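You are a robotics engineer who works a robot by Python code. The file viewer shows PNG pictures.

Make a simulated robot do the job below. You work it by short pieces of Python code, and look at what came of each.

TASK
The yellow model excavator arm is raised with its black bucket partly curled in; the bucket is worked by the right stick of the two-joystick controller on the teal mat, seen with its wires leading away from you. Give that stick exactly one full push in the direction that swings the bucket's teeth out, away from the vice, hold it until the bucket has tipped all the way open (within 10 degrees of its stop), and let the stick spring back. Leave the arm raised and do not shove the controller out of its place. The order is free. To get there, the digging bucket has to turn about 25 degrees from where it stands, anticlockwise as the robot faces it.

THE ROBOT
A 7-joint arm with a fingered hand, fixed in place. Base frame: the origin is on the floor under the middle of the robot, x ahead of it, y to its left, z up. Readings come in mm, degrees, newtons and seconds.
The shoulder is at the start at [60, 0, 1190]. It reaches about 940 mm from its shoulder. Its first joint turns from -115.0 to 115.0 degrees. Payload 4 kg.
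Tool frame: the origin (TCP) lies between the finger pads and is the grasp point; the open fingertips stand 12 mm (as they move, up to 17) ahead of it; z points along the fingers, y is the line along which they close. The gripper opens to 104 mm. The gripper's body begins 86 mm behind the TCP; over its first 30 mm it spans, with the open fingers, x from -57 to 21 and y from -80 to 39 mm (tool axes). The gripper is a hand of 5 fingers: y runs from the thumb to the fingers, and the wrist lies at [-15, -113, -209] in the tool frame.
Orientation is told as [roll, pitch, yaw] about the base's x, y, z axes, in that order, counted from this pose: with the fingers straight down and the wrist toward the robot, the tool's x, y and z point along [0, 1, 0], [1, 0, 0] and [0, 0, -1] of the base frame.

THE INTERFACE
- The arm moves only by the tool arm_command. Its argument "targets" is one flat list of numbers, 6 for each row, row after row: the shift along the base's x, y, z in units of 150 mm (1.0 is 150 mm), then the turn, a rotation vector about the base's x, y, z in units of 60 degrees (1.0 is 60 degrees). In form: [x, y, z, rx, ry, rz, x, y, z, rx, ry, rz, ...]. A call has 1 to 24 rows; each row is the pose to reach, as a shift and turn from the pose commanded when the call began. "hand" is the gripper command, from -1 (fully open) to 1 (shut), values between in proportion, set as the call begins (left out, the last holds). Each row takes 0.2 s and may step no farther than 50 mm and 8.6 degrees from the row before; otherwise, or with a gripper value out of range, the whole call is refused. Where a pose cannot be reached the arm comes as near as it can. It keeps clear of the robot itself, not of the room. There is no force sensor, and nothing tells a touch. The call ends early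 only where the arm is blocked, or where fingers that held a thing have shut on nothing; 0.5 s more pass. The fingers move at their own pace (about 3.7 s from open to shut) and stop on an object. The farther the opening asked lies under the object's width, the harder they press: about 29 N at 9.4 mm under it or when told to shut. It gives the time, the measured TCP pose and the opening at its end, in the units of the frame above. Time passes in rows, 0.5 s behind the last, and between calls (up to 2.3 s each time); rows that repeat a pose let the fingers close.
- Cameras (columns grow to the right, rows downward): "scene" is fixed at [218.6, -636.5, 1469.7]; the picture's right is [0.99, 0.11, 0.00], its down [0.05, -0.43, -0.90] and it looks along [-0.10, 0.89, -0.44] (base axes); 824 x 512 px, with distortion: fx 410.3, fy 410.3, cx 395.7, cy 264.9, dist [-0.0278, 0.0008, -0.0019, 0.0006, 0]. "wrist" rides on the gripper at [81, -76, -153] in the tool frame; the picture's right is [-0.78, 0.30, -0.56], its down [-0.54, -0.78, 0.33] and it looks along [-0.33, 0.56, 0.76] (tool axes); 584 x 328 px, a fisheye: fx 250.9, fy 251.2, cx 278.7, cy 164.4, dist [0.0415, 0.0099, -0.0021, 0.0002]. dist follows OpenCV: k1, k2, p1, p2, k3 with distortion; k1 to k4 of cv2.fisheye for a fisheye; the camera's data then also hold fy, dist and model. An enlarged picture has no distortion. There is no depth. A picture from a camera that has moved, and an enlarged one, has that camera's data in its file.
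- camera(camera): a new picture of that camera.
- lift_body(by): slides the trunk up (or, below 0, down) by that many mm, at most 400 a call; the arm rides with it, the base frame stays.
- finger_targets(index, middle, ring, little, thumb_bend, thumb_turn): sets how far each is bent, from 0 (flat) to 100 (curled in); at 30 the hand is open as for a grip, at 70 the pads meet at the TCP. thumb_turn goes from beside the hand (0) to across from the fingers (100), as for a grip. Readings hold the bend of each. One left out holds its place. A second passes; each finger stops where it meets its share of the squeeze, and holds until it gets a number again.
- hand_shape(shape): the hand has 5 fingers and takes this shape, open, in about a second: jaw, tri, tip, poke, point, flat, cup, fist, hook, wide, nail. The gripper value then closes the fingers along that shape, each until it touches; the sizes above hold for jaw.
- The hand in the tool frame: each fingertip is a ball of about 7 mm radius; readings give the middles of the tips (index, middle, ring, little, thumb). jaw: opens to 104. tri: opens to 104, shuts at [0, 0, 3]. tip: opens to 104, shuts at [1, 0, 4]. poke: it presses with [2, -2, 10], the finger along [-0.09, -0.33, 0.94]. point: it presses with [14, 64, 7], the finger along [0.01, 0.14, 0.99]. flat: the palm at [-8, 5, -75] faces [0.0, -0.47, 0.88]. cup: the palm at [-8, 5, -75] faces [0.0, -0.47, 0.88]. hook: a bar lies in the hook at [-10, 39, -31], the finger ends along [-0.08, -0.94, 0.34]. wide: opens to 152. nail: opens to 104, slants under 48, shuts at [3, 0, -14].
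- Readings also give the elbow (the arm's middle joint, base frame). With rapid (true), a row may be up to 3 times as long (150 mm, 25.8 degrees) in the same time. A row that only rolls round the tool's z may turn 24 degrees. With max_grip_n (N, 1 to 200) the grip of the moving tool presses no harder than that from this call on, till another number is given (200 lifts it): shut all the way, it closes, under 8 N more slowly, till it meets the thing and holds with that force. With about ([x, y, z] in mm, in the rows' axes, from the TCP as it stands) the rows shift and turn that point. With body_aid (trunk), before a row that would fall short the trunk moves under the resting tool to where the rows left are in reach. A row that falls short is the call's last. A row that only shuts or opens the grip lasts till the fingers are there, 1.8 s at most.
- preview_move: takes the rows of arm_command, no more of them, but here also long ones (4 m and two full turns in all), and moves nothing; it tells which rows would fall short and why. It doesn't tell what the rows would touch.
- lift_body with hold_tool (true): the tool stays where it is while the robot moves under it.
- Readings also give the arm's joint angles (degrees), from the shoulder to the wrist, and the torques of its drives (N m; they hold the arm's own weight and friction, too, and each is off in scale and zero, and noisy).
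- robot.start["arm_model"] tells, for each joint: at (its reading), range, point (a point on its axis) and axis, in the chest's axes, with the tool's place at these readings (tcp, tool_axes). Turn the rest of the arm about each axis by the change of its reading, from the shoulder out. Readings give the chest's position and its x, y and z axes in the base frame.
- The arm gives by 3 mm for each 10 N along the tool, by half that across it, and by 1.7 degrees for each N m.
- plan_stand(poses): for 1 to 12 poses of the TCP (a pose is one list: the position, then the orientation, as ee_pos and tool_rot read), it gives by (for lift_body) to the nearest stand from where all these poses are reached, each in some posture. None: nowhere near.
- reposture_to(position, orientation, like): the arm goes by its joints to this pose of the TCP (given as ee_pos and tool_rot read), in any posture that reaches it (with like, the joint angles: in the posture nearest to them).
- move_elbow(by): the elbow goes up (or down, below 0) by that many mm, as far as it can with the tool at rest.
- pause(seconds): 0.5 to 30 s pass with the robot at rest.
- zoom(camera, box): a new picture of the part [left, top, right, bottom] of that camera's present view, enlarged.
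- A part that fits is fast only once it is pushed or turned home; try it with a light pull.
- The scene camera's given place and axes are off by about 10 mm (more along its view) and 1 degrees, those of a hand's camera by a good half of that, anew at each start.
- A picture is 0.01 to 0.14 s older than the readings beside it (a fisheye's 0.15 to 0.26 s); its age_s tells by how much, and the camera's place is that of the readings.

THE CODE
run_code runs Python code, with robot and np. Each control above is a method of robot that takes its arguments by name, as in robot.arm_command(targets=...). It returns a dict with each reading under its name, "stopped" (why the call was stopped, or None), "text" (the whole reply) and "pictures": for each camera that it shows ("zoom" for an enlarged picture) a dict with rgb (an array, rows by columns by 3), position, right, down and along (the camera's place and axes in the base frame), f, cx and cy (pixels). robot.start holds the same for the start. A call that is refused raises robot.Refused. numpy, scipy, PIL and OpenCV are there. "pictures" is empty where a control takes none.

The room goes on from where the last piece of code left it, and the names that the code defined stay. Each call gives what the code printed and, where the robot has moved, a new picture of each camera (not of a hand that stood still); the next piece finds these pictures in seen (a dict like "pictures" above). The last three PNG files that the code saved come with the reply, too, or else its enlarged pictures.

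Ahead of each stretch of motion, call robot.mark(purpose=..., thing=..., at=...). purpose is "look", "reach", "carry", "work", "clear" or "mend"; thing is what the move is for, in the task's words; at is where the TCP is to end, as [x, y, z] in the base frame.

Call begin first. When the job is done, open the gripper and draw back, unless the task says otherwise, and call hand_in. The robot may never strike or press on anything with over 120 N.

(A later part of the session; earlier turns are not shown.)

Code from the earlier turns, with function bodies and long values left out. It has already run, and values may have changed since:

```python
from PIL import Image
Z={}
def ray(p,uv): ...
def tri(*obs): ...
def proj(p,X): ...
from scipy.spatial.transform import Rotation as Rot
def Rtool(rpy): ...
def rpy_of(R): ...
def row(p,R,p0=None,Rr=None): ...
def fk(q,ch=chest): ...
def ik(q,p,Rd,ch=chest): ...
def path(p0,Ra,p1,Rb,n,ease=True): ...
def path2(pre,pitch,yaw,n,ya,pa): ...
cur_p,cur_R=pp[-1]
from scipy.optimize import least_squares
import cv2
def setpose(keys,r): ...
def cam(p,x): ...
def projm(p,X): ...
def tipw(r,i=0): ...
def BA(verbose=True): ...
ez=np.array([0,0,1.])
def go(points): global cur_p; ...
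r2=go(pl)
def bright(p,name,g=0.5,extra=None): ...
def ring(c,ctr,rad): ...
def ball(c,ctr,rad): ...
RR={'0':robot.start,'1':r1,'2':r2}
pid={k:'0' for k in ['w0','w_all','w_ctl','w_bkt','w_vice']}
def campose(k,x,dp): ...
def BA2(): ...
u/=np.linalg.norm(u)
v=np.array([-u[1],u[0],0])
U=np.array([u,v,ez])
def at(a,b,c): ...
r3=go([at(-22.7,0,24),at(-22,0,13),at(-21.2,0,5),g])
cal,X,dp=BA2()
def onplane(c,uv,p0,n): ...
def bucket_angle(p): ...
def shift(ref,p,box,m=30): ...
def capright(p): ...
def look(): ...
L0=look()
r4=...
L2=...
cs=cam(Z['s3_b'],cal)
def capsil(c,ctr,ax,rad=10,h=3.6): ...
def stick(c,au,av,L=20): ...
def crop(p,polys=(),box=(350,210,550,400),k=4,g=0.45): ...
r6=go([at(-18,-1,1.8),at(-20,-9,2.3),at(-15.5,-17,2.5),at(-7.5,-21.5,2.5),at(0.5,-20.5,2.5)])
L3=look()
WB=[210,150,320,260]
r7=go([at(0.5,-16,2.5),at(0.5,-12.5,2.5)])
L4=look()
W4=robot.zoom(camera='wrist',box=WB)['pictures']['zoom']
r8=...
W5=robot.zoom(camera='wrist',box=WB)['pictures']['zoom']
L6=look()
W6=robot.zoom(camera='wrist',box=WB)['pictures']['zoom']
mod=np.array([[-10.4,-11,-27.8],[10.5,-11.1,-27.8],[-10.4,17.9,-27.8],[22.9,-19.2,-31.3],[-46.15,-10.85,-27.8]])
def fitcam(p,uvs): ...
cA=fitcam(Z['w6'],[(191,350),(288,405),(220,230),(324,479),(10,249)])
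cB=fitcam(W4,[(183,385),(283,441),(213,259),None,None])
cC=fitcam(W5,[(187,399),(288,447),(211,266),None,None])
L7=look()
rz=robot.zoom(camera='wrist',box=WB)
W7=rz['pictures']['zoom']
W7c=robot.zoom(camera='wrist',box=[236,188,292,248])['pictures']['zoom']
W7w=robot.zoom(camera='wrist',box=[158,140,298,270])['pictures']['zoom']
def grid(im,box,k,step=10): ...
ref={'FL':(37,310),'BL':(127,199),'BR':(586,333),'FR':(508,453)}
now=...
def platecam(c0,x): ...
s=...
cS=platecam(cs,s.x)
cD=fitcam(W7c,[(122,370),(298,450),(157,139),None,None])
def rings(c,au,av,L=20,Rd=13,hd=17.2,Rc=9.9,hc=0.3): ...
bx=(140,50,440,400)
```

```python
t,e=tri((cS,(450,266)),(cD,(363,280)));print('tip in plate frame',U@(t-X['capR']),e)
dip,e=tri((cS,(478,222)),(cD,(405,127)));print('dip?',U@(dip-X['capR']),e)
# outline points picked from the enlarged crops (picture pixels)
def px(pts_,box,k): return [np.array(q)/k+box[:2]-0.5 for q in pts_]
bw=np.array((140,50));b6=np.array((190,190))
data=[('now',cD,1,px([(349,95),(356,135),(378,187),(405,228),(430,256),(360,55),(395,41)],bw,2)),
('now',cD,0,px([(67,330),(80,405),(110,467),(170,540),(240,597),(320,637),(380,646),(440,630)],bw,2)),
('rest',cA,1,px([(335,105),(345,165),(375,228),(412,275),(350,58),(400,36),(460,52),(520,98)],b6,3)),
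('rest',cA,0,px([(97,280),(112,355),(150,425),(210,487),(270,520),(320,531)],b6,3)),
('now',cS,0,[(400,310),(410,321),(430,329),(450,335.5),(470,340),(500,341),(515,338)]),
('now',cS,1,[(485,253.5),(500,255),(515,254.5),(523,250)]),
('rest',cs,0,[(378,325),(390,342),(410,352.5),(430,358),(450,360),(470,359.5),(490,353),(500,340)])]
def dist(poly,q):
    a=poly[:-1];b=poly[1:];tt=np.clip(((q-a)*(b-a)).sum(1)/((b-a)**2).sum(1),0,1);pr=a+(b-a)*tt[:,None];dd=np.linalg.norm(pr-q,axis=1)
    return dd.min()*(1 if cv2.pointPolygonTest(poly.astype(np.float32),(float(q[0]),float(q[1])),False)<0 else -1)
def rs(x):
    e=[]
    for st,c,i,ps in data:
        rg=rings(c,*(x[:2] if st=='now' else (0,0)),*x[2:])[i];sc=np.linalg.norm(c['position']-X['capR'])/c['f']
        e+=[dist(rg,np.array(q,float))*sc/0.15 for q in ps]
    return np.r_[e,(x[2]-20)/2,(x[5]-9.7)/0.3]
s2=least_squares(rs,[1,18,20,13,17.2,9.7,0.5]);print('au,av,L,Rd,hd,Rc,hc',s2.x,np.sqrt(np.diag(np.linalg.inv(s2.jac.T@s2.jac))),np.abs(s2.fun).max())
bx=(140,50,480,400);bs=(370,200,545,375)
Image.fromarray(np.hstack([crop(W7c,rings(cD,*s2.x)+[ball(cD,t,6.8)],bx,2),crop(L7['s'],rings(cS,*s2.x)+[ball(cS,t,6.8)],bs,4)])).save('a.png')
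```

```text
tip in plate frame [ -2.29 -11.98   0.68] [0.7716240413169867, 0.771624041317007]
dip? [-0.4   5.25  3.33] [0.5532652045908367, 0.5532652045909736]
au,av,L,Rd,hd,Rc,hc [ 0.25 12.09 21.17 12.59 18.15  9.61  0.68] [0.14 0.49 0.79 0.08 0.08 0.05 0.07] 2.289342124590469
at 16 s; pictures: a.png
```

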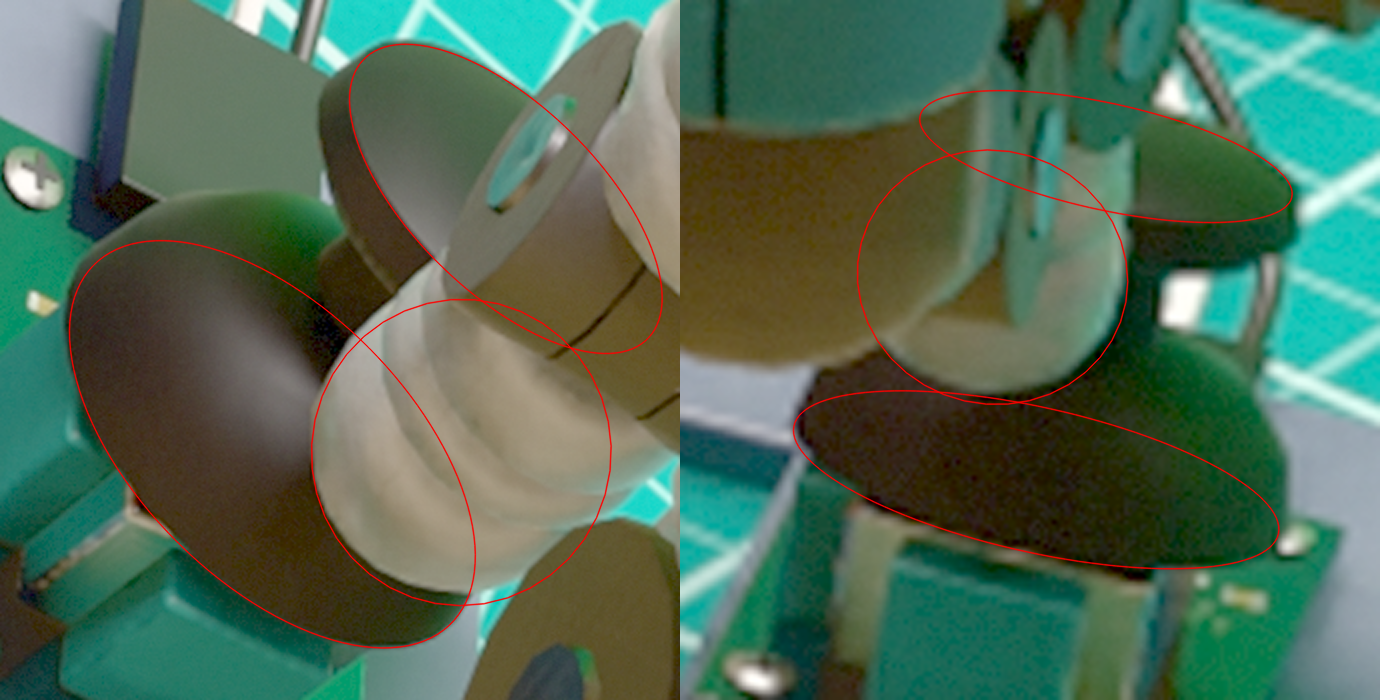

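```python
from scipy.ndimage import map_coordinates,gaussian_filter
GP=s2.x[2:].copy()
WC=[236,188,292,248]
scr0=[(122,370),(298,450),(157,139)]
def screws(p,guess=None):
    f=lambda q:np.sqrt(q['rgb'].astype(np.float32));out=[];k=p['f']/W7c['f']
    for i,(x,y) in enumerate(scr0):
        T=cv2.resize(f(W7c)[y-26:y+27,x-26:x+27],None,fx=k,fy=k);h=(T.shape[0]-1)/2
        gx,gy=((x-W7c['cx'])*k+p['cx'],(y-W7c['cy'])*k+p['cy']) if guess is None else guess[i]
        res=cv2.matchTemplate(f(p),T,cv2.TM_CCOEFF_NORMED);yy,xx=np.mgrid[:res.shape[0],:res.shape[1]]
        res[np.hypot(xx+h-gx,yy+h-gy)>90*k]=-1;_,mx,_,loc=cv2.minMaxLoc(res);out.append((loc[0]+h,loc[1]+h))
    return out
def tilt(p,c):
    g=gaussian_filter(np.sqrt(p['rgb'].astype(float)),(1.2,1.2,0));G=np.sqrt((np.gradient(g,axis=0)**2+np.gradient(g,axis=1)**2).sum(2));G=np.sqrt(G)
    M=np.array([c['right'],c['down'],c['along']]);L,Rd,hd,Rc,hc=GP;best=[]
    for au in np.arange(-10,10.1,0.5):
        for av in np.arange(-3,36,0.5):
            ax,e1,e2=Rot.from_rotvec(np.radians(au)*v-np.radians(av)*u).apply([ez,u,v]);sc=0
            for h,r_,A in ((L-hd,Rd,np.radians(np.linspace(160,280,50))),(L+hc,Rc,np.radians(np.linspace(120,210,40)))):
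                Q=(X['capR']-ez*L+ax*h+r_*(np.cos(A)[:,None]*e1+np.sin(A)[:,None]*e2)-c['position'])@M.T
                sc+=map_coordinates(G,[c['cy']+c['f']*Q[:,1]/Q[:,2],c['cx']+c['f']*Q[:,0]/Q[:,2]],order=1).mean()
            best.append((sc,au,av))
    return max(best)[1:]
ims=[]
for p in (Z['w6'],W4,W5,W7):
    c=fitcam(p,screws(p)+[None,None]);tl=tilt(p,c);print('tilt',tl);ims.append(crop(p,rings(c,*tl,*GP),(190,190,390,410),2))
Image.fromarray(np.hstack(ims)).save('a.png')
dipc=onplane(cD,(405,127),X['capR']-u*11,u);print('DIP',U@(dipc-X['capR']))
```

```text
[-2.69 -0.56  0.25  0.16] [ 0.44 -0.04 -0.34  0.34 -0.11 -0.33  0.18]
tilt (np.float64(0.0), np.float64(0.0))
[-2.8  -0.09 -0.95 -0.02] [ 0.67  0.33 -0.85 -0.18  0.11 -0.12 -0.66]
tilt (np.float64(-1.0), np.float64(7.5))
[-4.46 -1.8  -1.24 -3.04] [ 0.71  0.16 -0.84 -0.18  0.04  0.08 -0.87]
tilt (np.float64(0.5), np.float64(14.0))
[-5.86 -2.9  -1.02 -4.05] [ 0.52  0.15 -0.66 -0.18  0.06  0.09 -0.72]
tilt (np.float64(0.0), np.float64(13.0))
DIP [-11.    -9.69  16.66]
at 16 s; pictures: a.png
```

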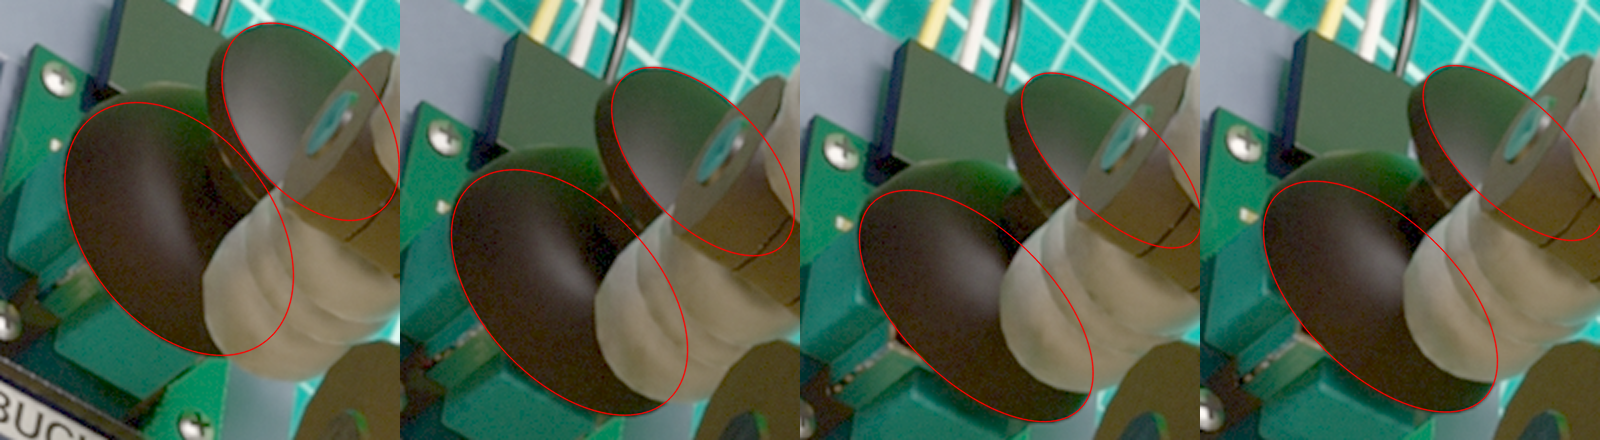

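```python
Up=np.array([Rot.from_rotvec([0,0,np.radians(4)]).apply(a) for a in U]);relp=np.array([-2.3,-12,0.7]);cmdp=cur_p.copy()
def atp(a,b,c): return cmdp+Up.T@(np.array([a,b,c])-relp)
def check():
    Lk=look();W=robot.zoom(camera='wrist',box=WC)['pictures']['zoom'];c=fitcam(W,screws(W)+[None,None]);tl=tilt(W,c)
    print('tilt',tl,'plate shift since hold (px)',shift(L7['s'],Lk['s'],(375,380,550,455)),shift(L7['s'],Lk['s'],(45,290,240,360)))
    Image.fromarray(crop(W,rings(c,*tl,*GP),(0,0,584,584),1)).save('a.png');bright(Lk['s'],'b.png',0.5);bright(Lk['b'],'c.png',0.8)
    return Lk,W,c,tl
robot.mark(purpose='work',thing='right stick of the controller',at=[float(q) for q in atp(-0.4,-8.6,6.4)])
r9=go([atp(-1.6,-12.6,3.8),atp(-0.6,-10.8,7.0),atp(-0.4,-9.8,7.0),atp(-0.4,-8.6,6.4)])
K9=check()
```

```text
None 17.7 cmd [592.15 489.58 805.89] ee [593.1, 487.4, 807.3] [0.0, -19.9, 59.8] tip [589.66 488.24 805.66] [3.4, -1.5, 1.2] [71.0, 93.0, 95.0, 96.0, 100.0, 100.0] [-49.1, 84.0, -25.3, 61.5, -43.6, -36.4, 52.8]
  bucket [ 49.18 189.28] plate (array([ 30, -10]), 0.65) cap right edge 529
[-7.64 -3.63  0.32 -5.14] [ 0.59  0.43 -0.74  0.14  0.14 -0.63  0.23]
tilt (np.float64(-1.0), np.float64(6.0)) plate shift since hold (px) (array([ 6, -2]), 0.94) (array([5, 0]), 0.98)
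at 18 s; pictures: scene, wrist, a.png, b.png, c.png
```

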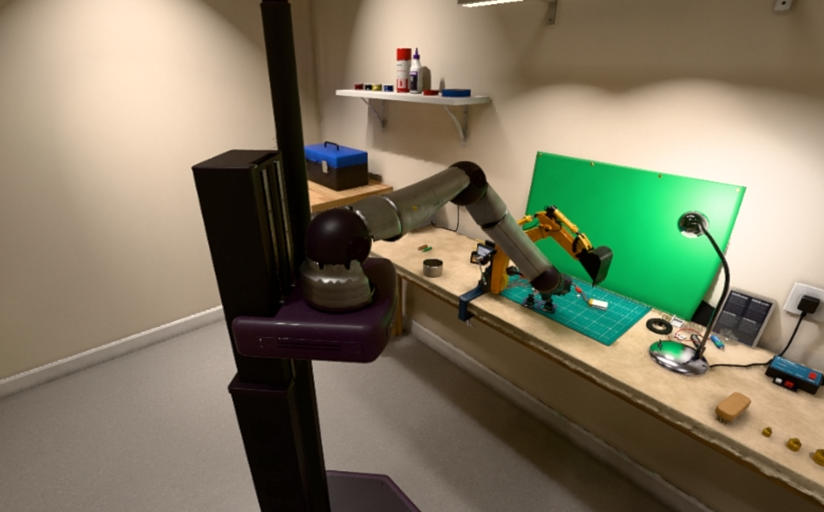

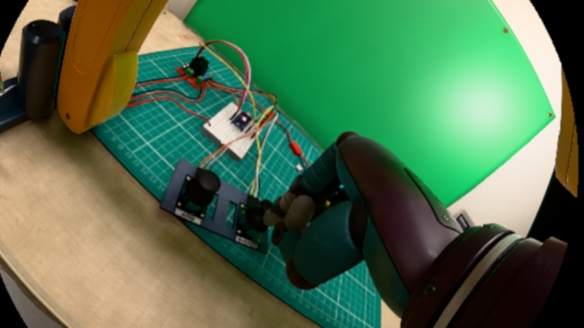

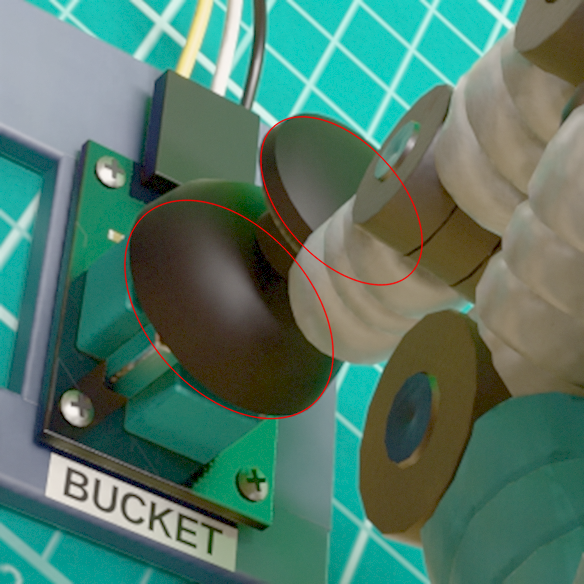

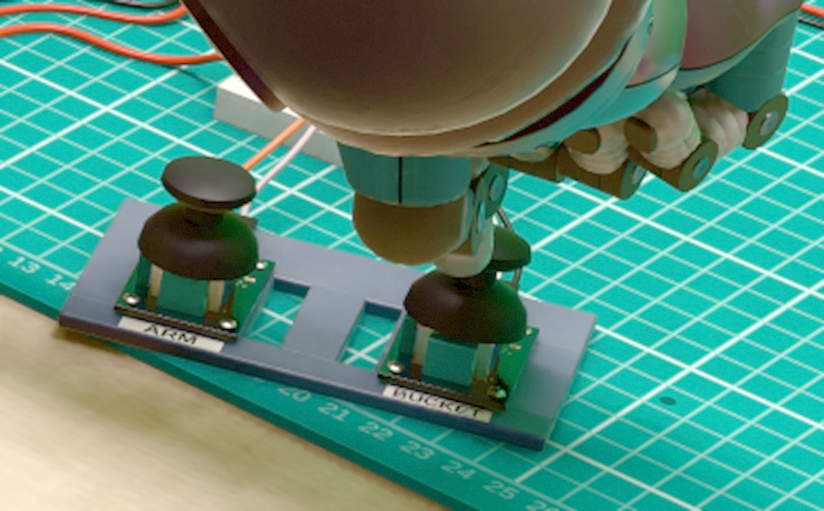

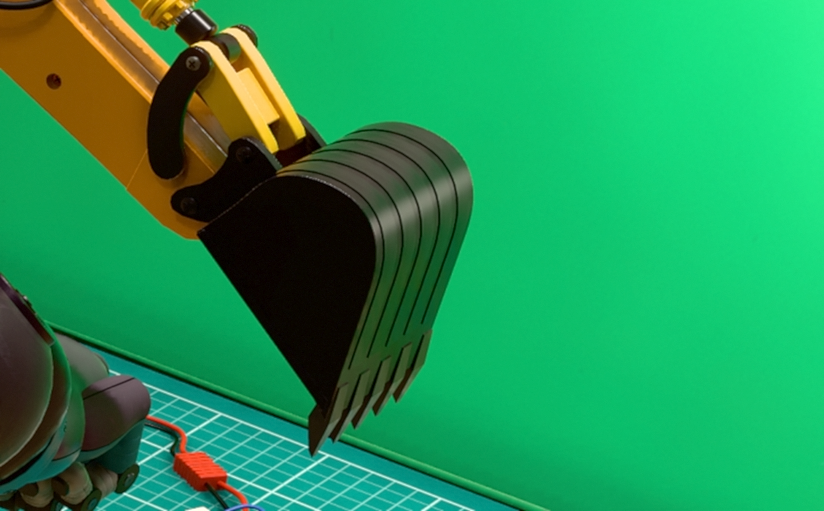

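```python
K9=check()
Lk,W,c,tl=K9
now={'FL':(59,313),'BL':(127,199),'BR':(596,315),'FR':(545,438),'sLfl':(131,300),'sLfr':(228,324),'sRfl':(395,368),'sRfr':(498,393)}
def plate_s(now):
    s=least_squares(lambda x:np.r_[np.concatenate([proj(platecam(cs,x),X[k])-q for k,q in now.items()]),x[2]*2,x[3],x[4]],np.zeros(6));print('plate',s.x);return platecam(cs,s.x)
cS9=plate_s(now)
sh=shift(L7['s'],Lk['s'],(335,190,480,292),m=45);print(sh)
t,e=tri((cS9,np.array((450,266))+sh[0]),(c,(355,295)));print('tip in plate frame',U@(t-X['capR']),e)
bx=(100,70,450,420);bs=(380,190,555,365)
Image.fromarray(np.hstack([crop(W,rings(c,*tl,*GP)+[ball(c,t,6.8)],bx,2),crop(Lk['s'],rings(cS9,*tl,*GP)+[ball(cS9,t,6.8)],bs,4)])).save('d.png')
```

```text
bucket [ 49.17 189.28] plate (array([ 30, -10]), 0.65) cap right edge 529
[-7.64 -3.63  0.32 -5.14] [ 0.59  0.43 -0.74  0.14  0.14 -0.63  0.23]
tilt (np.float64(-1.0), np.float64(6.0)) plate shift since hold (px) (array([ 6, -2]), 0.94) (array([5, 0]), 0.98)
plate [3.12 7.72 0.04 0.12 0.11 5.2 ]
(array([ 20, -27]), 0.88)
tip in plate frame [ -1.03 -11.32   6.32] [1.5352882227063243, 1.535288222706369]
at 18 s; pictures: b.png, c.png, d.png
```

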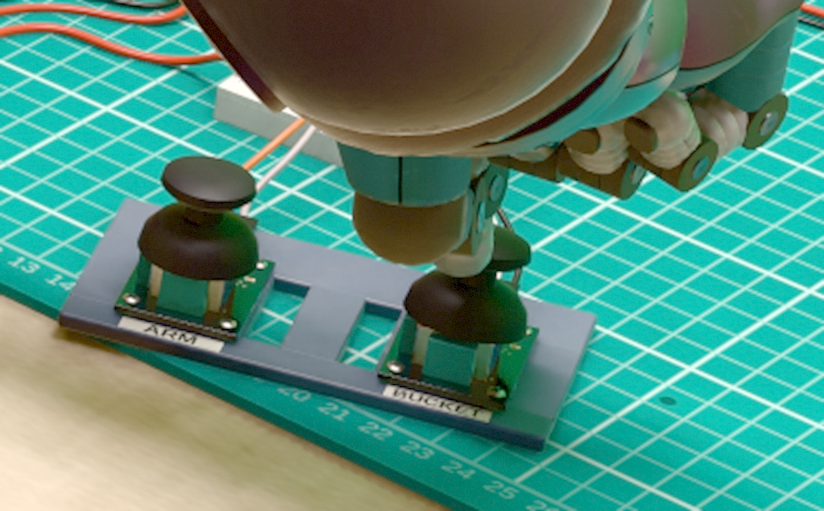

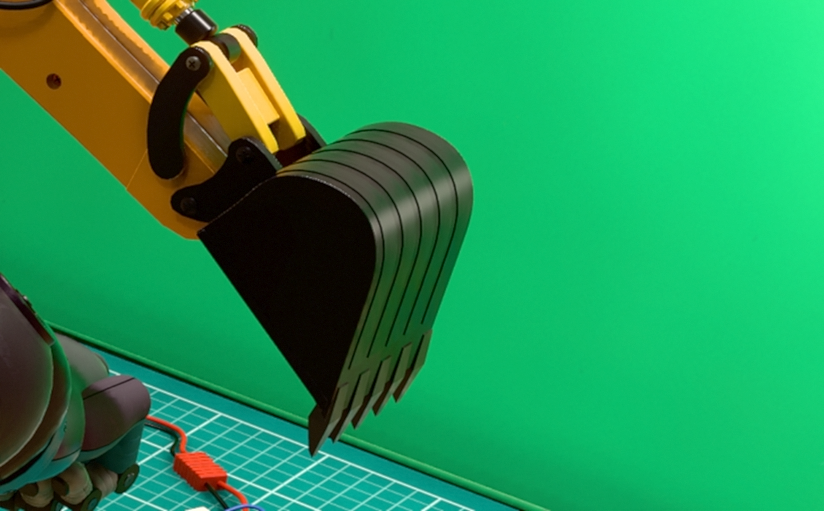

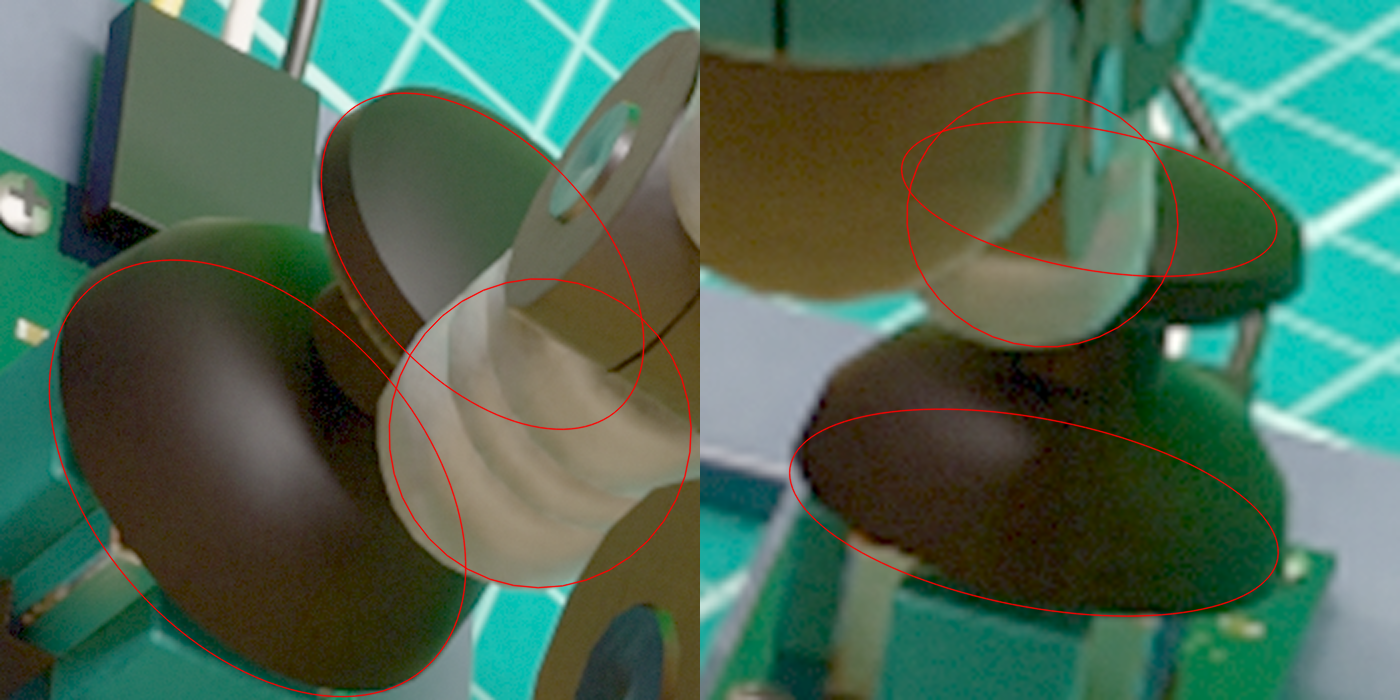

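```python
def tilt(p,c):
    g=gaussian_filter(np.sqrt(p['rgb'].astype(float)),(1.8,1.8,0));G=np.sqrt((np.gradient(g,axis=0)**2+np.gradient(g,axis=1)**2).sum(2));G=gaussian_filter(np.minimum(G,0.35),1.5)
    M=np.array([c['right'],c['down'],c['along']]);L,Rd,hd,Rc,hc=GP;best=[]
    for au in np.arange(-10,10.1,0.5):
        for av in np.arange(-3,36,0.5):
            ax,e1,e2=Rot.from_rotvec(np.radians(au)*v-np.radians(av)*u).apply([ez,u,v]);sc=0
            for h,r_,A,wt in ((L-hd,Rd,np.radians(np.linspace(160,280,50)),2),(L+hc,Rc,np.radians(np.linspace(120,210,40)),1),(L-1.5,9.9,np.radians(np.linspace(140,200,30)),1)):
                Q=(X['capR']-ez*L+ax*h+r_*(np.cos(A)[:,None]*e1+np.sin(A)[:,None]*e2)-c['position'])@M.T
                sc+=wt*map_coordinates(G,[c['cy']+c['f']*Q[:,1]/Q[:,2],c['cx']+c['f']*Q[:,0]/Q[:,2]],order=1).mean()
            best.append((sc,float(au),float(av)))
    return max(best)[1:]
print(tilt(Z['w6'],cA),tilt(W7c,cD),tilt(W,c))
robot.mark(purpose='work',thing='right stick of the controller',at=[float(q) for q in atp(-0.6,-5.4,5.0)])
r10=go([atp(-0.5,-7.2,5.6),atp(-0.6,-5.4,5.0)])
K10=check()
```

```text
(0.0, 0.0) (0.0, 12.5) (2.5, 9.0)
None 18.7 cmd [593.36 492.55 804.49] ee [594.0, 491.4, 805.2] [0.0, -19.9, 59.8] tip [592.48 492.76 801.73] [2.0, -0.8, 3.4] [71.0, 93.0, 95.0, 96.0, 100.0, 100.0] [-49.1, 84.3, -25.2, 60.7, -43.9, -35.9, 53.2]
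  bucket [ 49.18 189.28] plate (array([ 30, -11]), 0.66) cap right edge 531
[-6.21 -3.52 -1.15 -5.08] [ 1.13  0.5  -1.34  0.06  0.14 -0.58 -0.81]
tilt (2.0, 20.5) plate shift since hold (px) (array([ 6, -2]), 0.91) (array([5, 0]), 0.98)
at 19 s; pictures: scene, wrist, a.png, b.png, c.png
```

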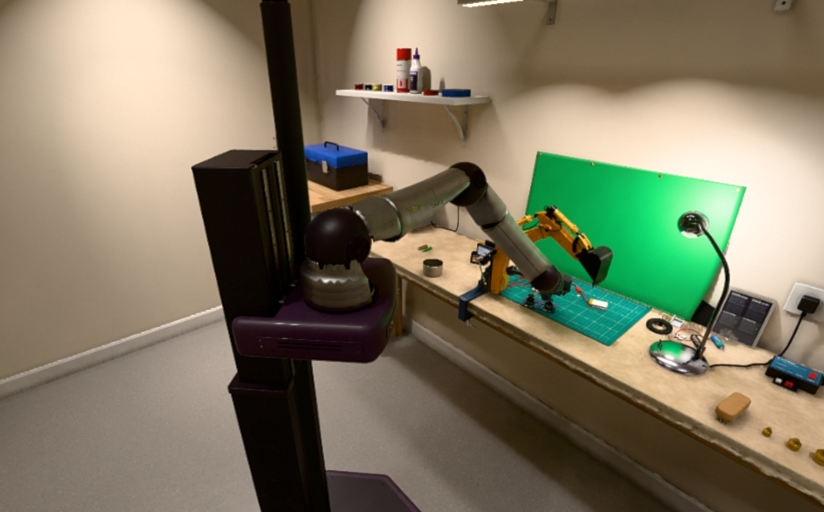

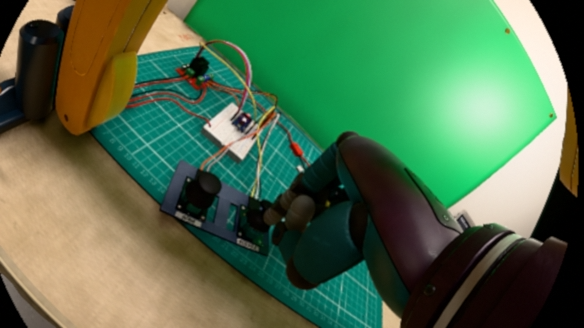

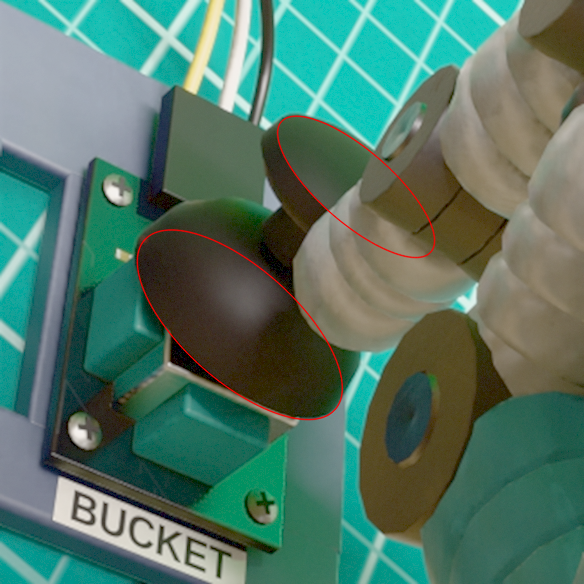

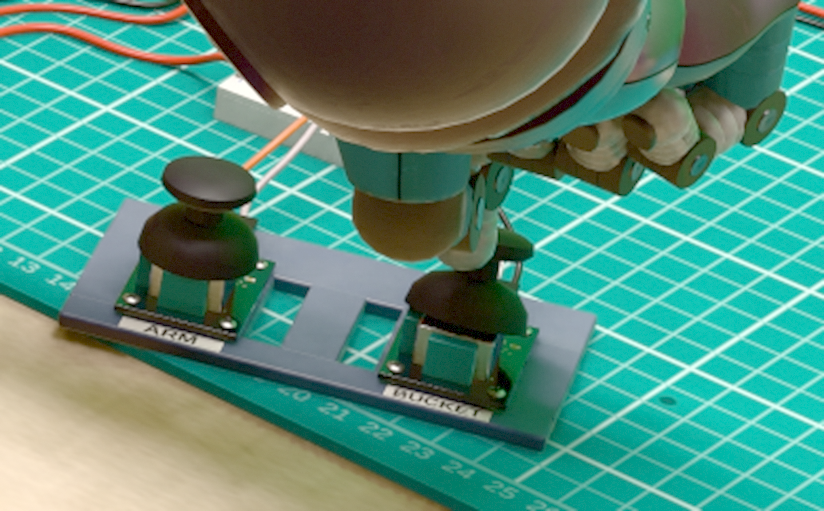

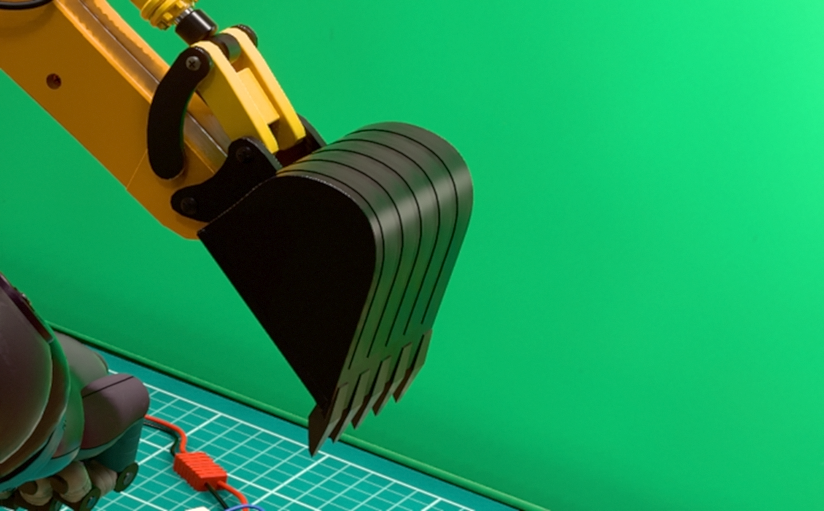

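```python
robot.mark(purpose='work',thing='right stick of the controller',at=[float(q) for q in atp(-0.9,-3.3,4.0)])
r11=go([atp(-0.9,-3.3,4.0)])
K11=check();print(r10['joint torques'],r11['joint torques'])
```

```text
None 19.7 cmd [593.99 494.57 803.49] ee [592.9, 492.8, 805.3] [0.0, -19.9, 59.8] tip [592.64 496.53 802.06] [2.1, 1.8, 4.1] [70.0, 93.0, 95.0, 96.0, 100.0, 100.0] [-49.2, 84.5, -25.1, 60.3, -43.8, -35.7, 53.2]
  bucket [ 49.17 189.28] plate (array([ 30, -27]), 0.5) cap right edge 538
[-12.57  -7.67  -1.85  -9.81] [ 0.74  0.04 -0.84 -0.02  0.02  0.03 -1.3 ]
tilt (-2.0, 12.5) plate shift since hold (px) (array([ 28, -13]), 0.83) (array([22, -1]), 0.79)
[-0.2, -21.33, -2.52, -5.96, 0.63, -0.56, -0.04] [-0.3, -21.66, -2.44, -5.8, 0.67, -0.68, -0.03]
at 20 s; pictures: scene, wrist, a.png, b.png, c.png
```

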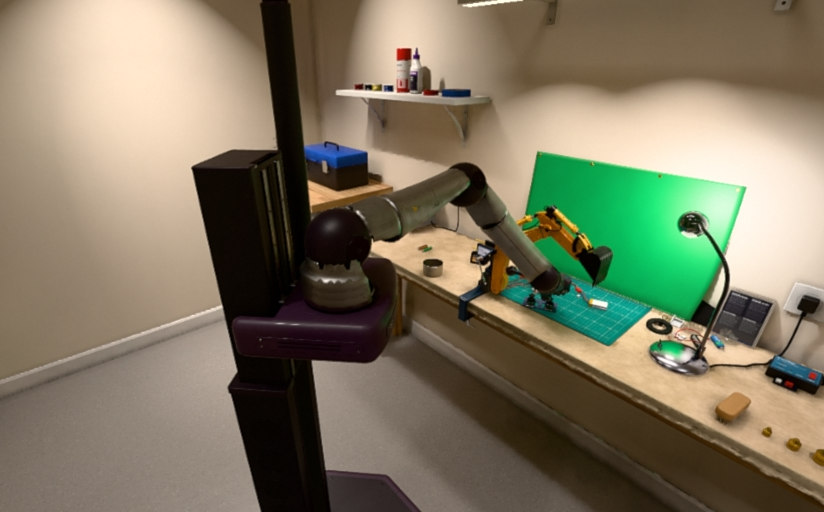

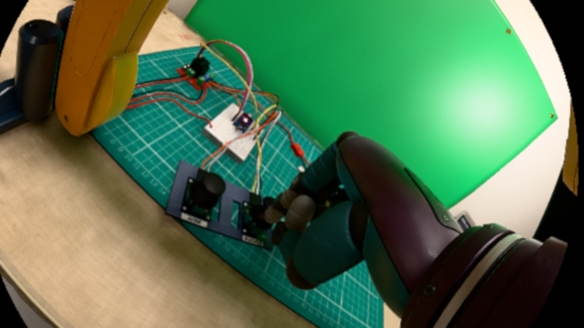

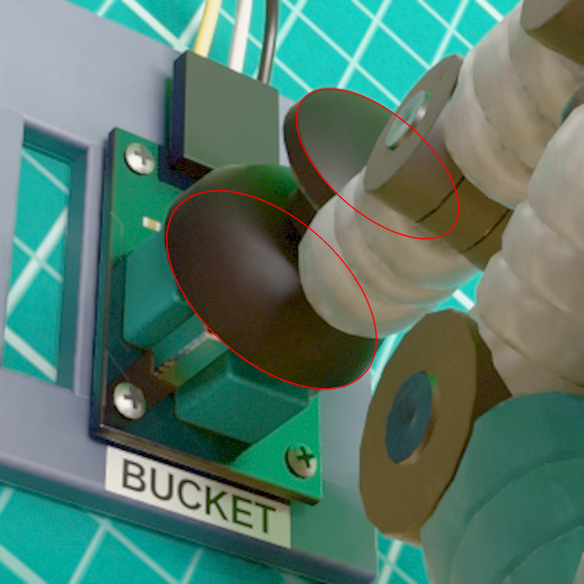

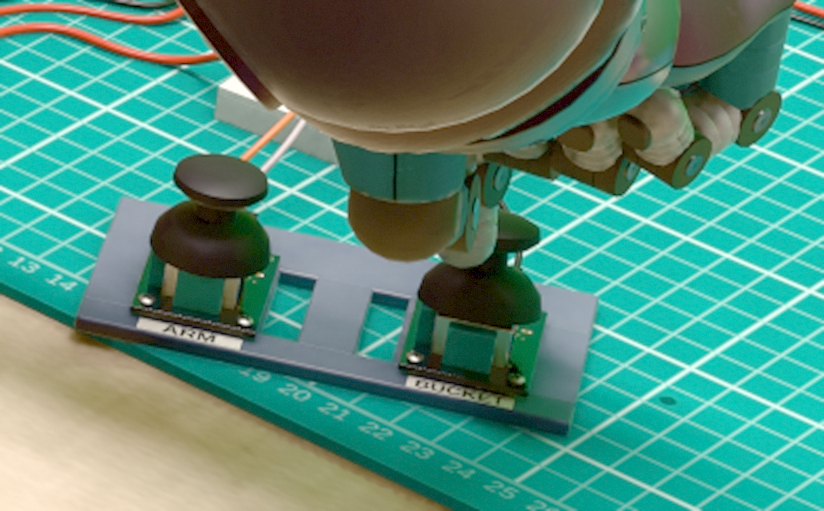

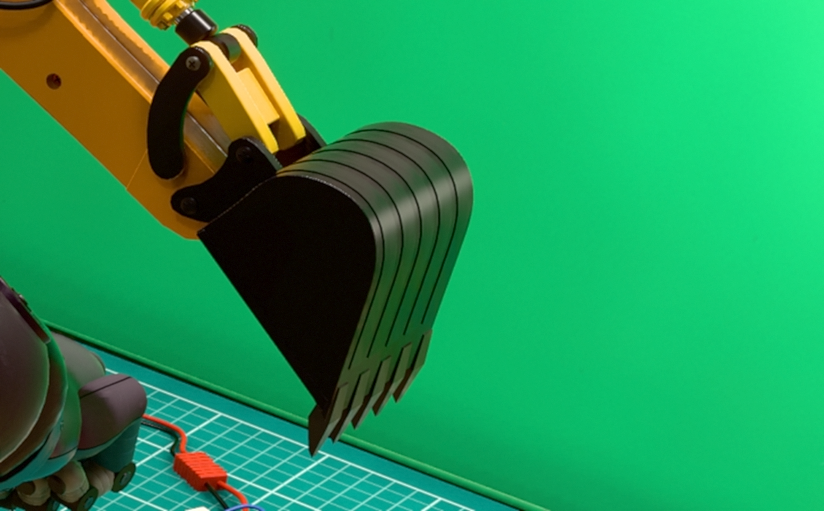

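```python
K12=check()
for n,r in (('r2',r2),('r3',r3),('side',r4),('r6 free',r6),('r7',r7),('r8',r8),('r9',r9),('r10',r10),('r11',r11)): print(n,r['time_s'],r['joint torques'],list(r['pictures']))
now={'FL':(76,316),'BL':(121,198),'BR':(598,294),'FR':(569,423),'sLfl':(148,301),'sLfr':(246,321),'sRfl':(415,358),'sRfr':(517,380)}
cS11=plate_s(now)
ctr=(X['FL']+X['BR']+X['BL']+X['FR'])/4
cn=np.mean([onplane(cs,now[k],X['FL'],ez) for k in ('FL','BL','BR','FR')],0);c0_=np.mean([onplane(cs,ref[k],X['FL'],ez) for k in ('FL','BL','BR','FR')],0);print('centre moved',U@(cn-c0_),np.linalg.norm(cn-c0_))
def toWC(p):
    k=W7c['f']/p['f'];A=np.array([[k,0,W7c['cx']-k*p['cx']],[0,k,W7c['cy']-k*p['cy']]]);return {'rgb':cv2.warpAffine(p['rgb'],A,(584,584),flags=cv2.INTER_CUBIC)}
for n,p in (('w2',Z['w2_ctl']),('w3',Z['w3_b']),('w6',Z['w6']),('W4',W4),('W5',W5),('W6',W6),('K9',K9[1]),('K10',K10[1]),('K11',K11[1]),('K12',K12[1])):
    q=toWC(p);print(n,'DIP',shift(W7c,q,(380,90,440,170),40),'tip',shift(W7c,q,(305,215,400,335),40),'thumb',shift(W7c,q,(380,360,450,470),40))
for a,b,n in ((K9,K10,'9-10'),(K10,K11,'10-11'),(K11,K12,'11-12')):
    print(n,'hand in scene',shift(a[0]['s'],b[0]['s'],(560,90,780,190),20),'mat in wrist',shift(a[1],b[1],(300,32,390,75),30))
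bs=(385,185,560,360)
Image.fromarray(np.hstack([crop(K10[0]['s'],rings(cS9,2,20.5,*GP),bs,3),crop(K10[0]['s'],rings(cS9,2,24,*GP),bs,3),crop(K12[0]['s'],rings(cS11,*K12[3],*GP),bs,3)])).save('d.png')
```

```text
bucket [ 49.18 189.28] plate (array([ 30, -26]), 0.5) cap right edge 536
[-12.99  -7.78  -1.42  -9.65] [ 1.04 -0.05 -1.01  0.26 -0.13 -0.17 -1.  ]
tilt (-2.0, 11.5) plate shift since hold (px) (array([ 28, -13]), 0.82) (array([22, -1]), 0.79)
r2 7.5 [0.17, -20.97, -2.71, -5.8, 0.67, -0.53, -0.09] []
r3 8.7 [0.29, -21.19, -2.52, -5.92, 0.64, -0.76, -0.06] []
side 10.7 [0.47, -21.04, -3.0, -5.42, 0.55, -0.43, -0.06] []
r6 free 12.8 [0.47, -20.92, -2.82, -5.5, 0.51, -0.57, 0.01] []
r7 13.8 [-0.19, -21.27, -2.82, -5.59, 0.73, -0.69, -0.05] []
r8 14.7 [0.03, -21.47, -2.49, -5.77, 0.54, -0.59, -0.02] []
r9 17.7 [-0.21, -21.75, -2.68, -5.72, 0.73, -0.67, -0.06] []
r10 18.7 [-0.2, -21.33, -2.52, -5.96, 0.63, -0.56, -0.04] []
r11 19.7 [-0.3, -21.66, -2.44, -5.8, 0.67, -0.68, -0.03] []
plate [ 4.43 14.79 -0.01  0.25  0.2  10.08]
centre moved [2.96 9.8  0.  ] 10.235014907506972
w2 DIP (array([-3,  0]), 0.45) tip (array([-11,  -9]), 0.43) thumb (array([-1, -2]), 0.81)
w3 DIP (array([38, 36]), 0.38) tip (array([ 2, 11]), 0.6) thumb (array([ 1, -1]), 0.63)
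w6 DIP (array([ 1, -5]), 0.72) tip (array([-1, -1]), 0.76) thumb (array([-1,  1]), 0.79)
W4 DIP (array([-7, 19]), 0.81) tip (array([-8, 18]), 0.97) thumb (array([-1,  0]), 0.92)
W5 DIP (array([-3,  8]), 0.95) tip (array([-5,  8]), 0.97) thumb (array([-1,  1]), 0.94)
W6 DIP (array([-1,  0]), 0.97) tip (array([-1,  0]), 0.97) thumb (array([-1,  0]), 0.94)
K9 DIP (array([-26,  40]), 0.43) tip (array([-7, 19]), 0.91) thumb (array([0, 0]), 0.96)
K10 DIP (array([-21,  -4]), 0.49) tip (array([-2,  6]), 0.97) thumb (array([0, 0]), 0.95)
K11 DIP (array([-15,  13]), 0.65) tip (array([ 3, -8]), 0.95) thumb (array([0, 0]), 0.93)
K12 DIP (array([-15,  14]), 0.65) tip (array([ 2, -5]), 0.98) thumb (array([0, 0]), 0.94)
9-10 hand in scene (array([-2, -2]), 0.94) mat in wrist (array([ 8, 14]), 0.98)
10-11 hand in scene (array([-4,  0]), 0.96) mat in wrist (array([11,  8]), 0.98)
11-12 hand in scene (array([0, 0]), 1.0) mat in wrist (array([0, 0]), 0.99)
at 20 s; pictures: b.png, c.png, d.png
```

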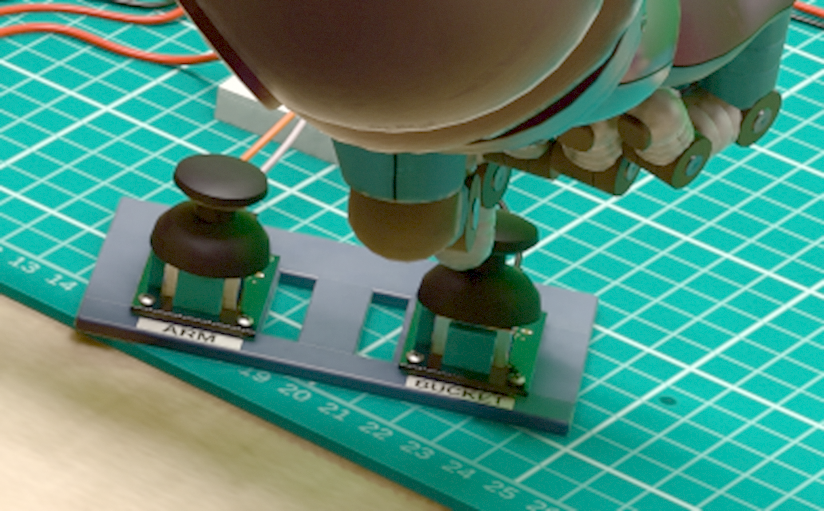

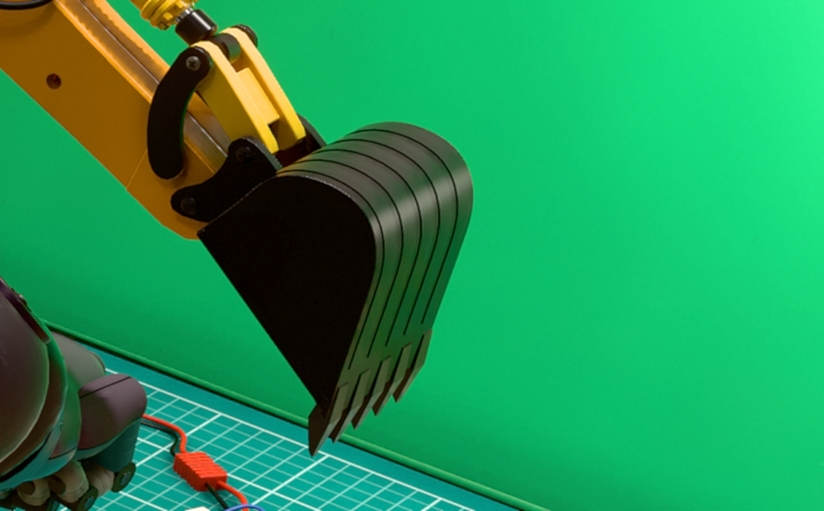

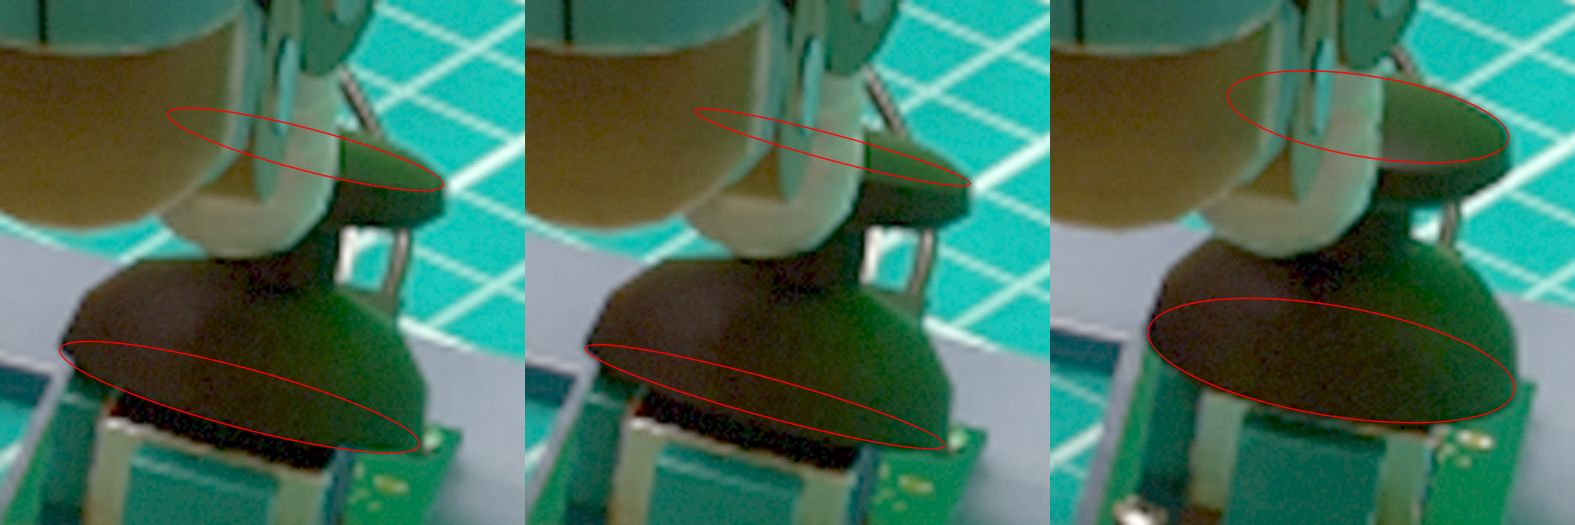

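```python
rel0=np.array([1.7,1.5,5.6]);cmd0=cur_p.copy()
robot.mark(purpose='clear',thing='right stick of the controller',at=[float(q) for q in at(5,-7,16)])
r12=go([at(2,-2,6),at(2.7,-6,8.5),at(5,-7,16)])
L12=look()
robot.mark(purpose='mend',thing='two-joystick controller',at=[float(q) for q in at(18.5,65,5)])
r13=go([at(12,5,21),at(18,28,22),at(19.5,51,19),at(19,62,12),at(18.5,65,5)])
r14=robot.finger_targets(thumb_turn=10);print(r14['text'])
L14=look();W14=robot.zoom(camera='wrist',box=[150,150,330,328])['pictures']['zoom']
S14=robot.zoom(camera='scene',box=[505,235,635,325])['pictures']['zoom']
bright(W14,'a.png',0.5);bright(L14['s'],'b.png',0.5);bright(S14,'c.png',0.6)
```

```text
None 21.0 cmd [592.66 485.55 813.89] ee [594.3, 485.1, 814.9] [0.0, -19.9, 59.8] tip [593.64 487.93 812.58] [2.0, 1.2, 2.9] [71.0, 93.0, 95.0, 96.0, 100.0, 100.0] [-49.0, 82.7, -25.3, 62.7, -44.4, -36.7, 53.0]
  bucket [ 49.17 189.28] plate (array([ 30, -27]), 0.52) cap right edge 537
None 22.4 cmd [640.01 541.44 802.89] ee [640.3, 541.4, 804.3] [-0.1, -19.7, 59.8] tip [639.64 544.23 801.97] [2.0, 1.2, 2.9] [71.0, 93.0, 95.0, 96.0, 100.0, 100.0] [-45.3, 94.3, -27.0, 34.8, -62.8, -27.2, 77.5]
time_s: 23.9
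ee_pos: [640.5, 542.0, 803.2]
tool_rot: [0.0, -19.8, 59.7]
width: 44.6
shape: fingers
bend: [71.0, 93.0, 95.0, 96.0, 100.0, 53.0]
fingertips: [[2.0, 1.2, 2.9], [-9.6, -4.5, -47.1], [-25.2, -7.5, -55.3], [-37.5, -9.0, -62.2], [33.1, -2.3, -47.9]]
joint angles: [-45.3, 94.3, -26.9, 34.9, -62.5, -27.2, 77.1]
joint torques: [0.0, -23.51, -1.69, -6.73, 0.58, -0.21, 0.01]
elbow: [305.2, 247.2, 1163.3]
trunk travel left (down, up): [-770.0, 220.0]
chest position: [2.8, 3.0, 1190.3]
chest axes: [[1.0, 0.0, -0.0019], [0.0, 1.0, -0.0023], [0.0019, 0.0023, 1.0]]
  bucket [ 49.18 189.28] plate (array([ 30, -26]), 0.46) cap right edge 538
at 24 s; pictures: scene, wrist, a.png, b.png, c.png
```

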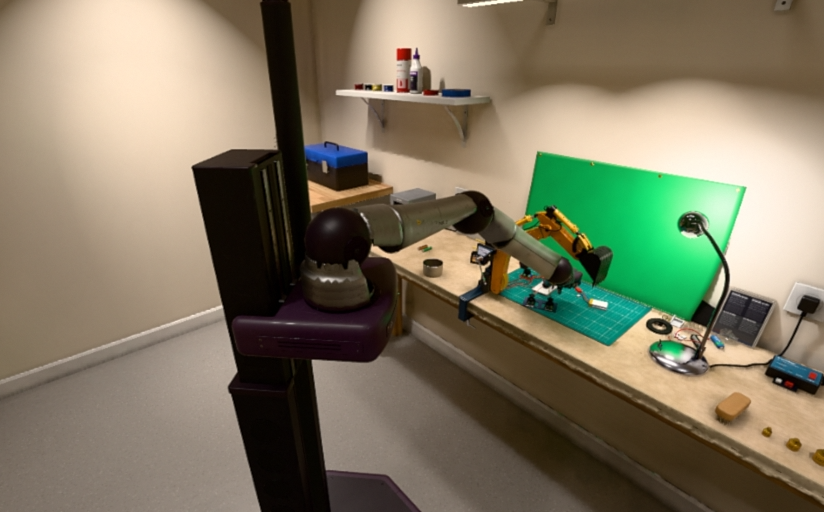

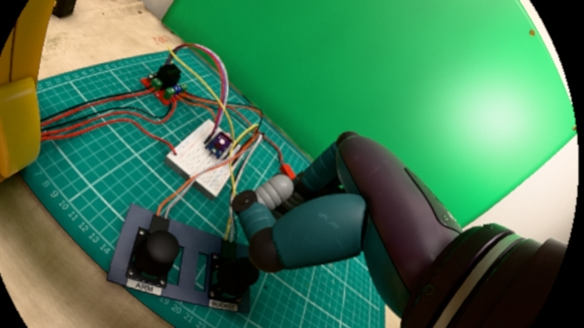

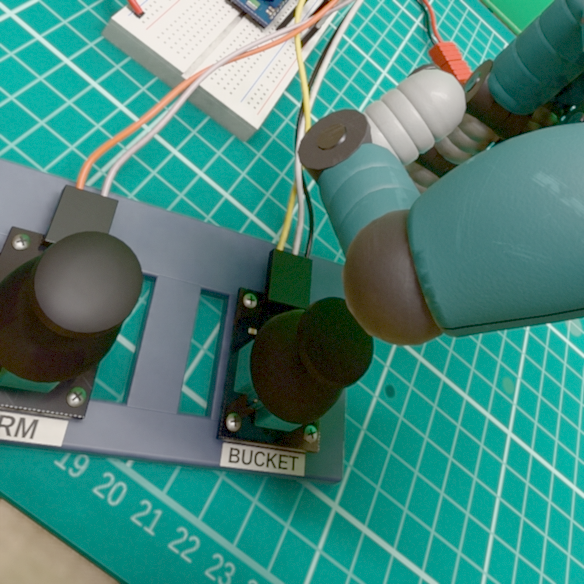

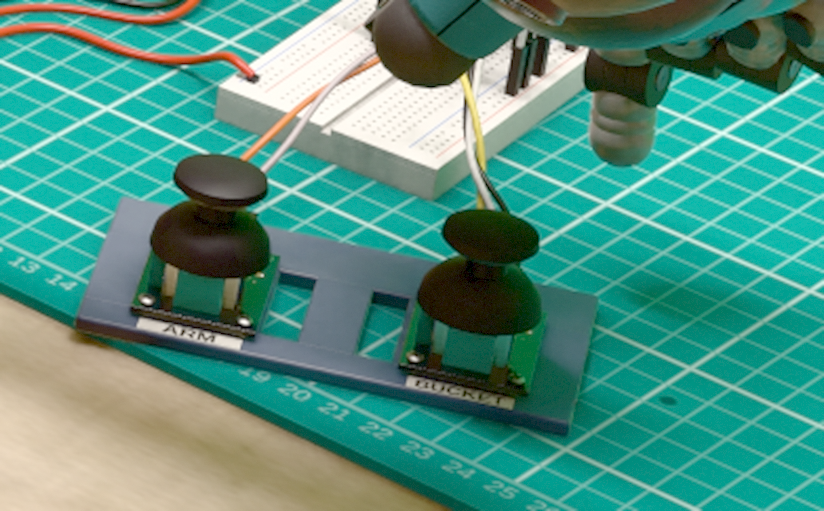

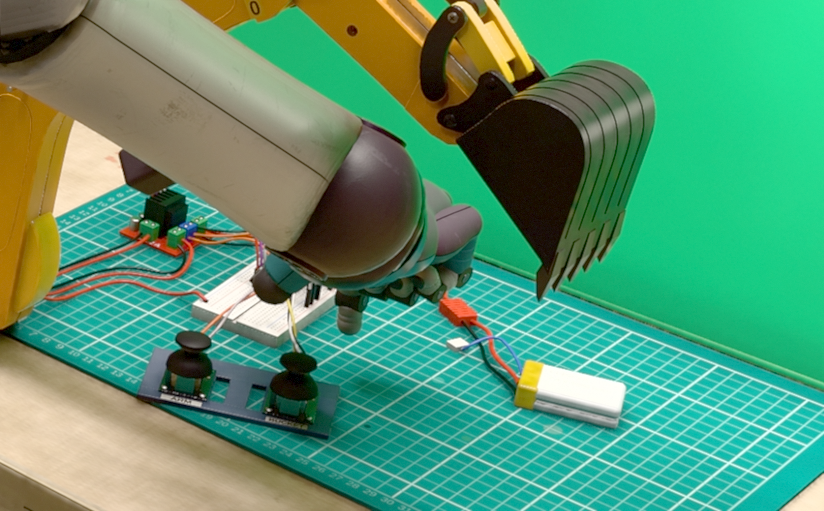

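```python
Z['w14']=W14;RR['14']=r14;pid['w14']='14';dp['14']=dp['3']
c=campose('w14',cal,dp);print('check spot',proj(c,X['spot']),proj(c,X['bbFR']))
t,e=tri((cs,(421,42)),(c,(398,278)));print('thumb knuckle',U@(t-X['capR']),e)
print('tip by reading',U@(tipw(r14)+dp['3'][:3]-X['capR']),'by scene',U@(onplane(cs,(622,137),X['capR']+v*65,v)-X['capR']))
print('BR now',U@(onplane(cs,(598,294),X['FL'],ez)-X['capR']),'BR start',U@(onplane(cs,(586,333),X['FL'],ez)-X['capR']),'mat',U@(X['spot']-X['capR']))
L15=look();W15=robot.zoom(camera='wrist',box=[150,130,350,328])['pictures']['zoom']
S15=robot.zoom(camera='scene',box=[515,260,595,320])['pictures']['zoom']
print(robot.preview_move(targets=[float(a) for a in row(at(16,65,-26),cur_R)+row(at(19,43,-26),cur_R)])['text'])
bright(W15,'a.png',0.5);bright(S15,'c.png',0.6)
```

```text
check spot [386.44 402.07] [251.66 136.58]
thumb knuckle [-13.59   4.15  48.44] [1.7046730318490817, 1.7046730318490726]
tip by reading [18.42 67.88  4.81] by scene [17.71 65.    4.4 ]
BR now [ 20.48  56.95 -31.24] BR start [ 22.82  38.9  -31.24] mat [ 44.04  26.27 -34.47]
  bucket [ 49.17 189.28] plate (array([ 30, -26]), 0.46) cap right edge 538
every row is in reach
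fingertips at the last pose, as now bent (base frame): [[629.0, 524.0, 771.0], [627.0, 500.0, 816.0], [638.0, 487.0, 822.0], [647.0, 477.0, 828.0], [592.0, 522.0, 818.0]]
at 24 s; pictures: scene, wrist, a.png, c.png
```

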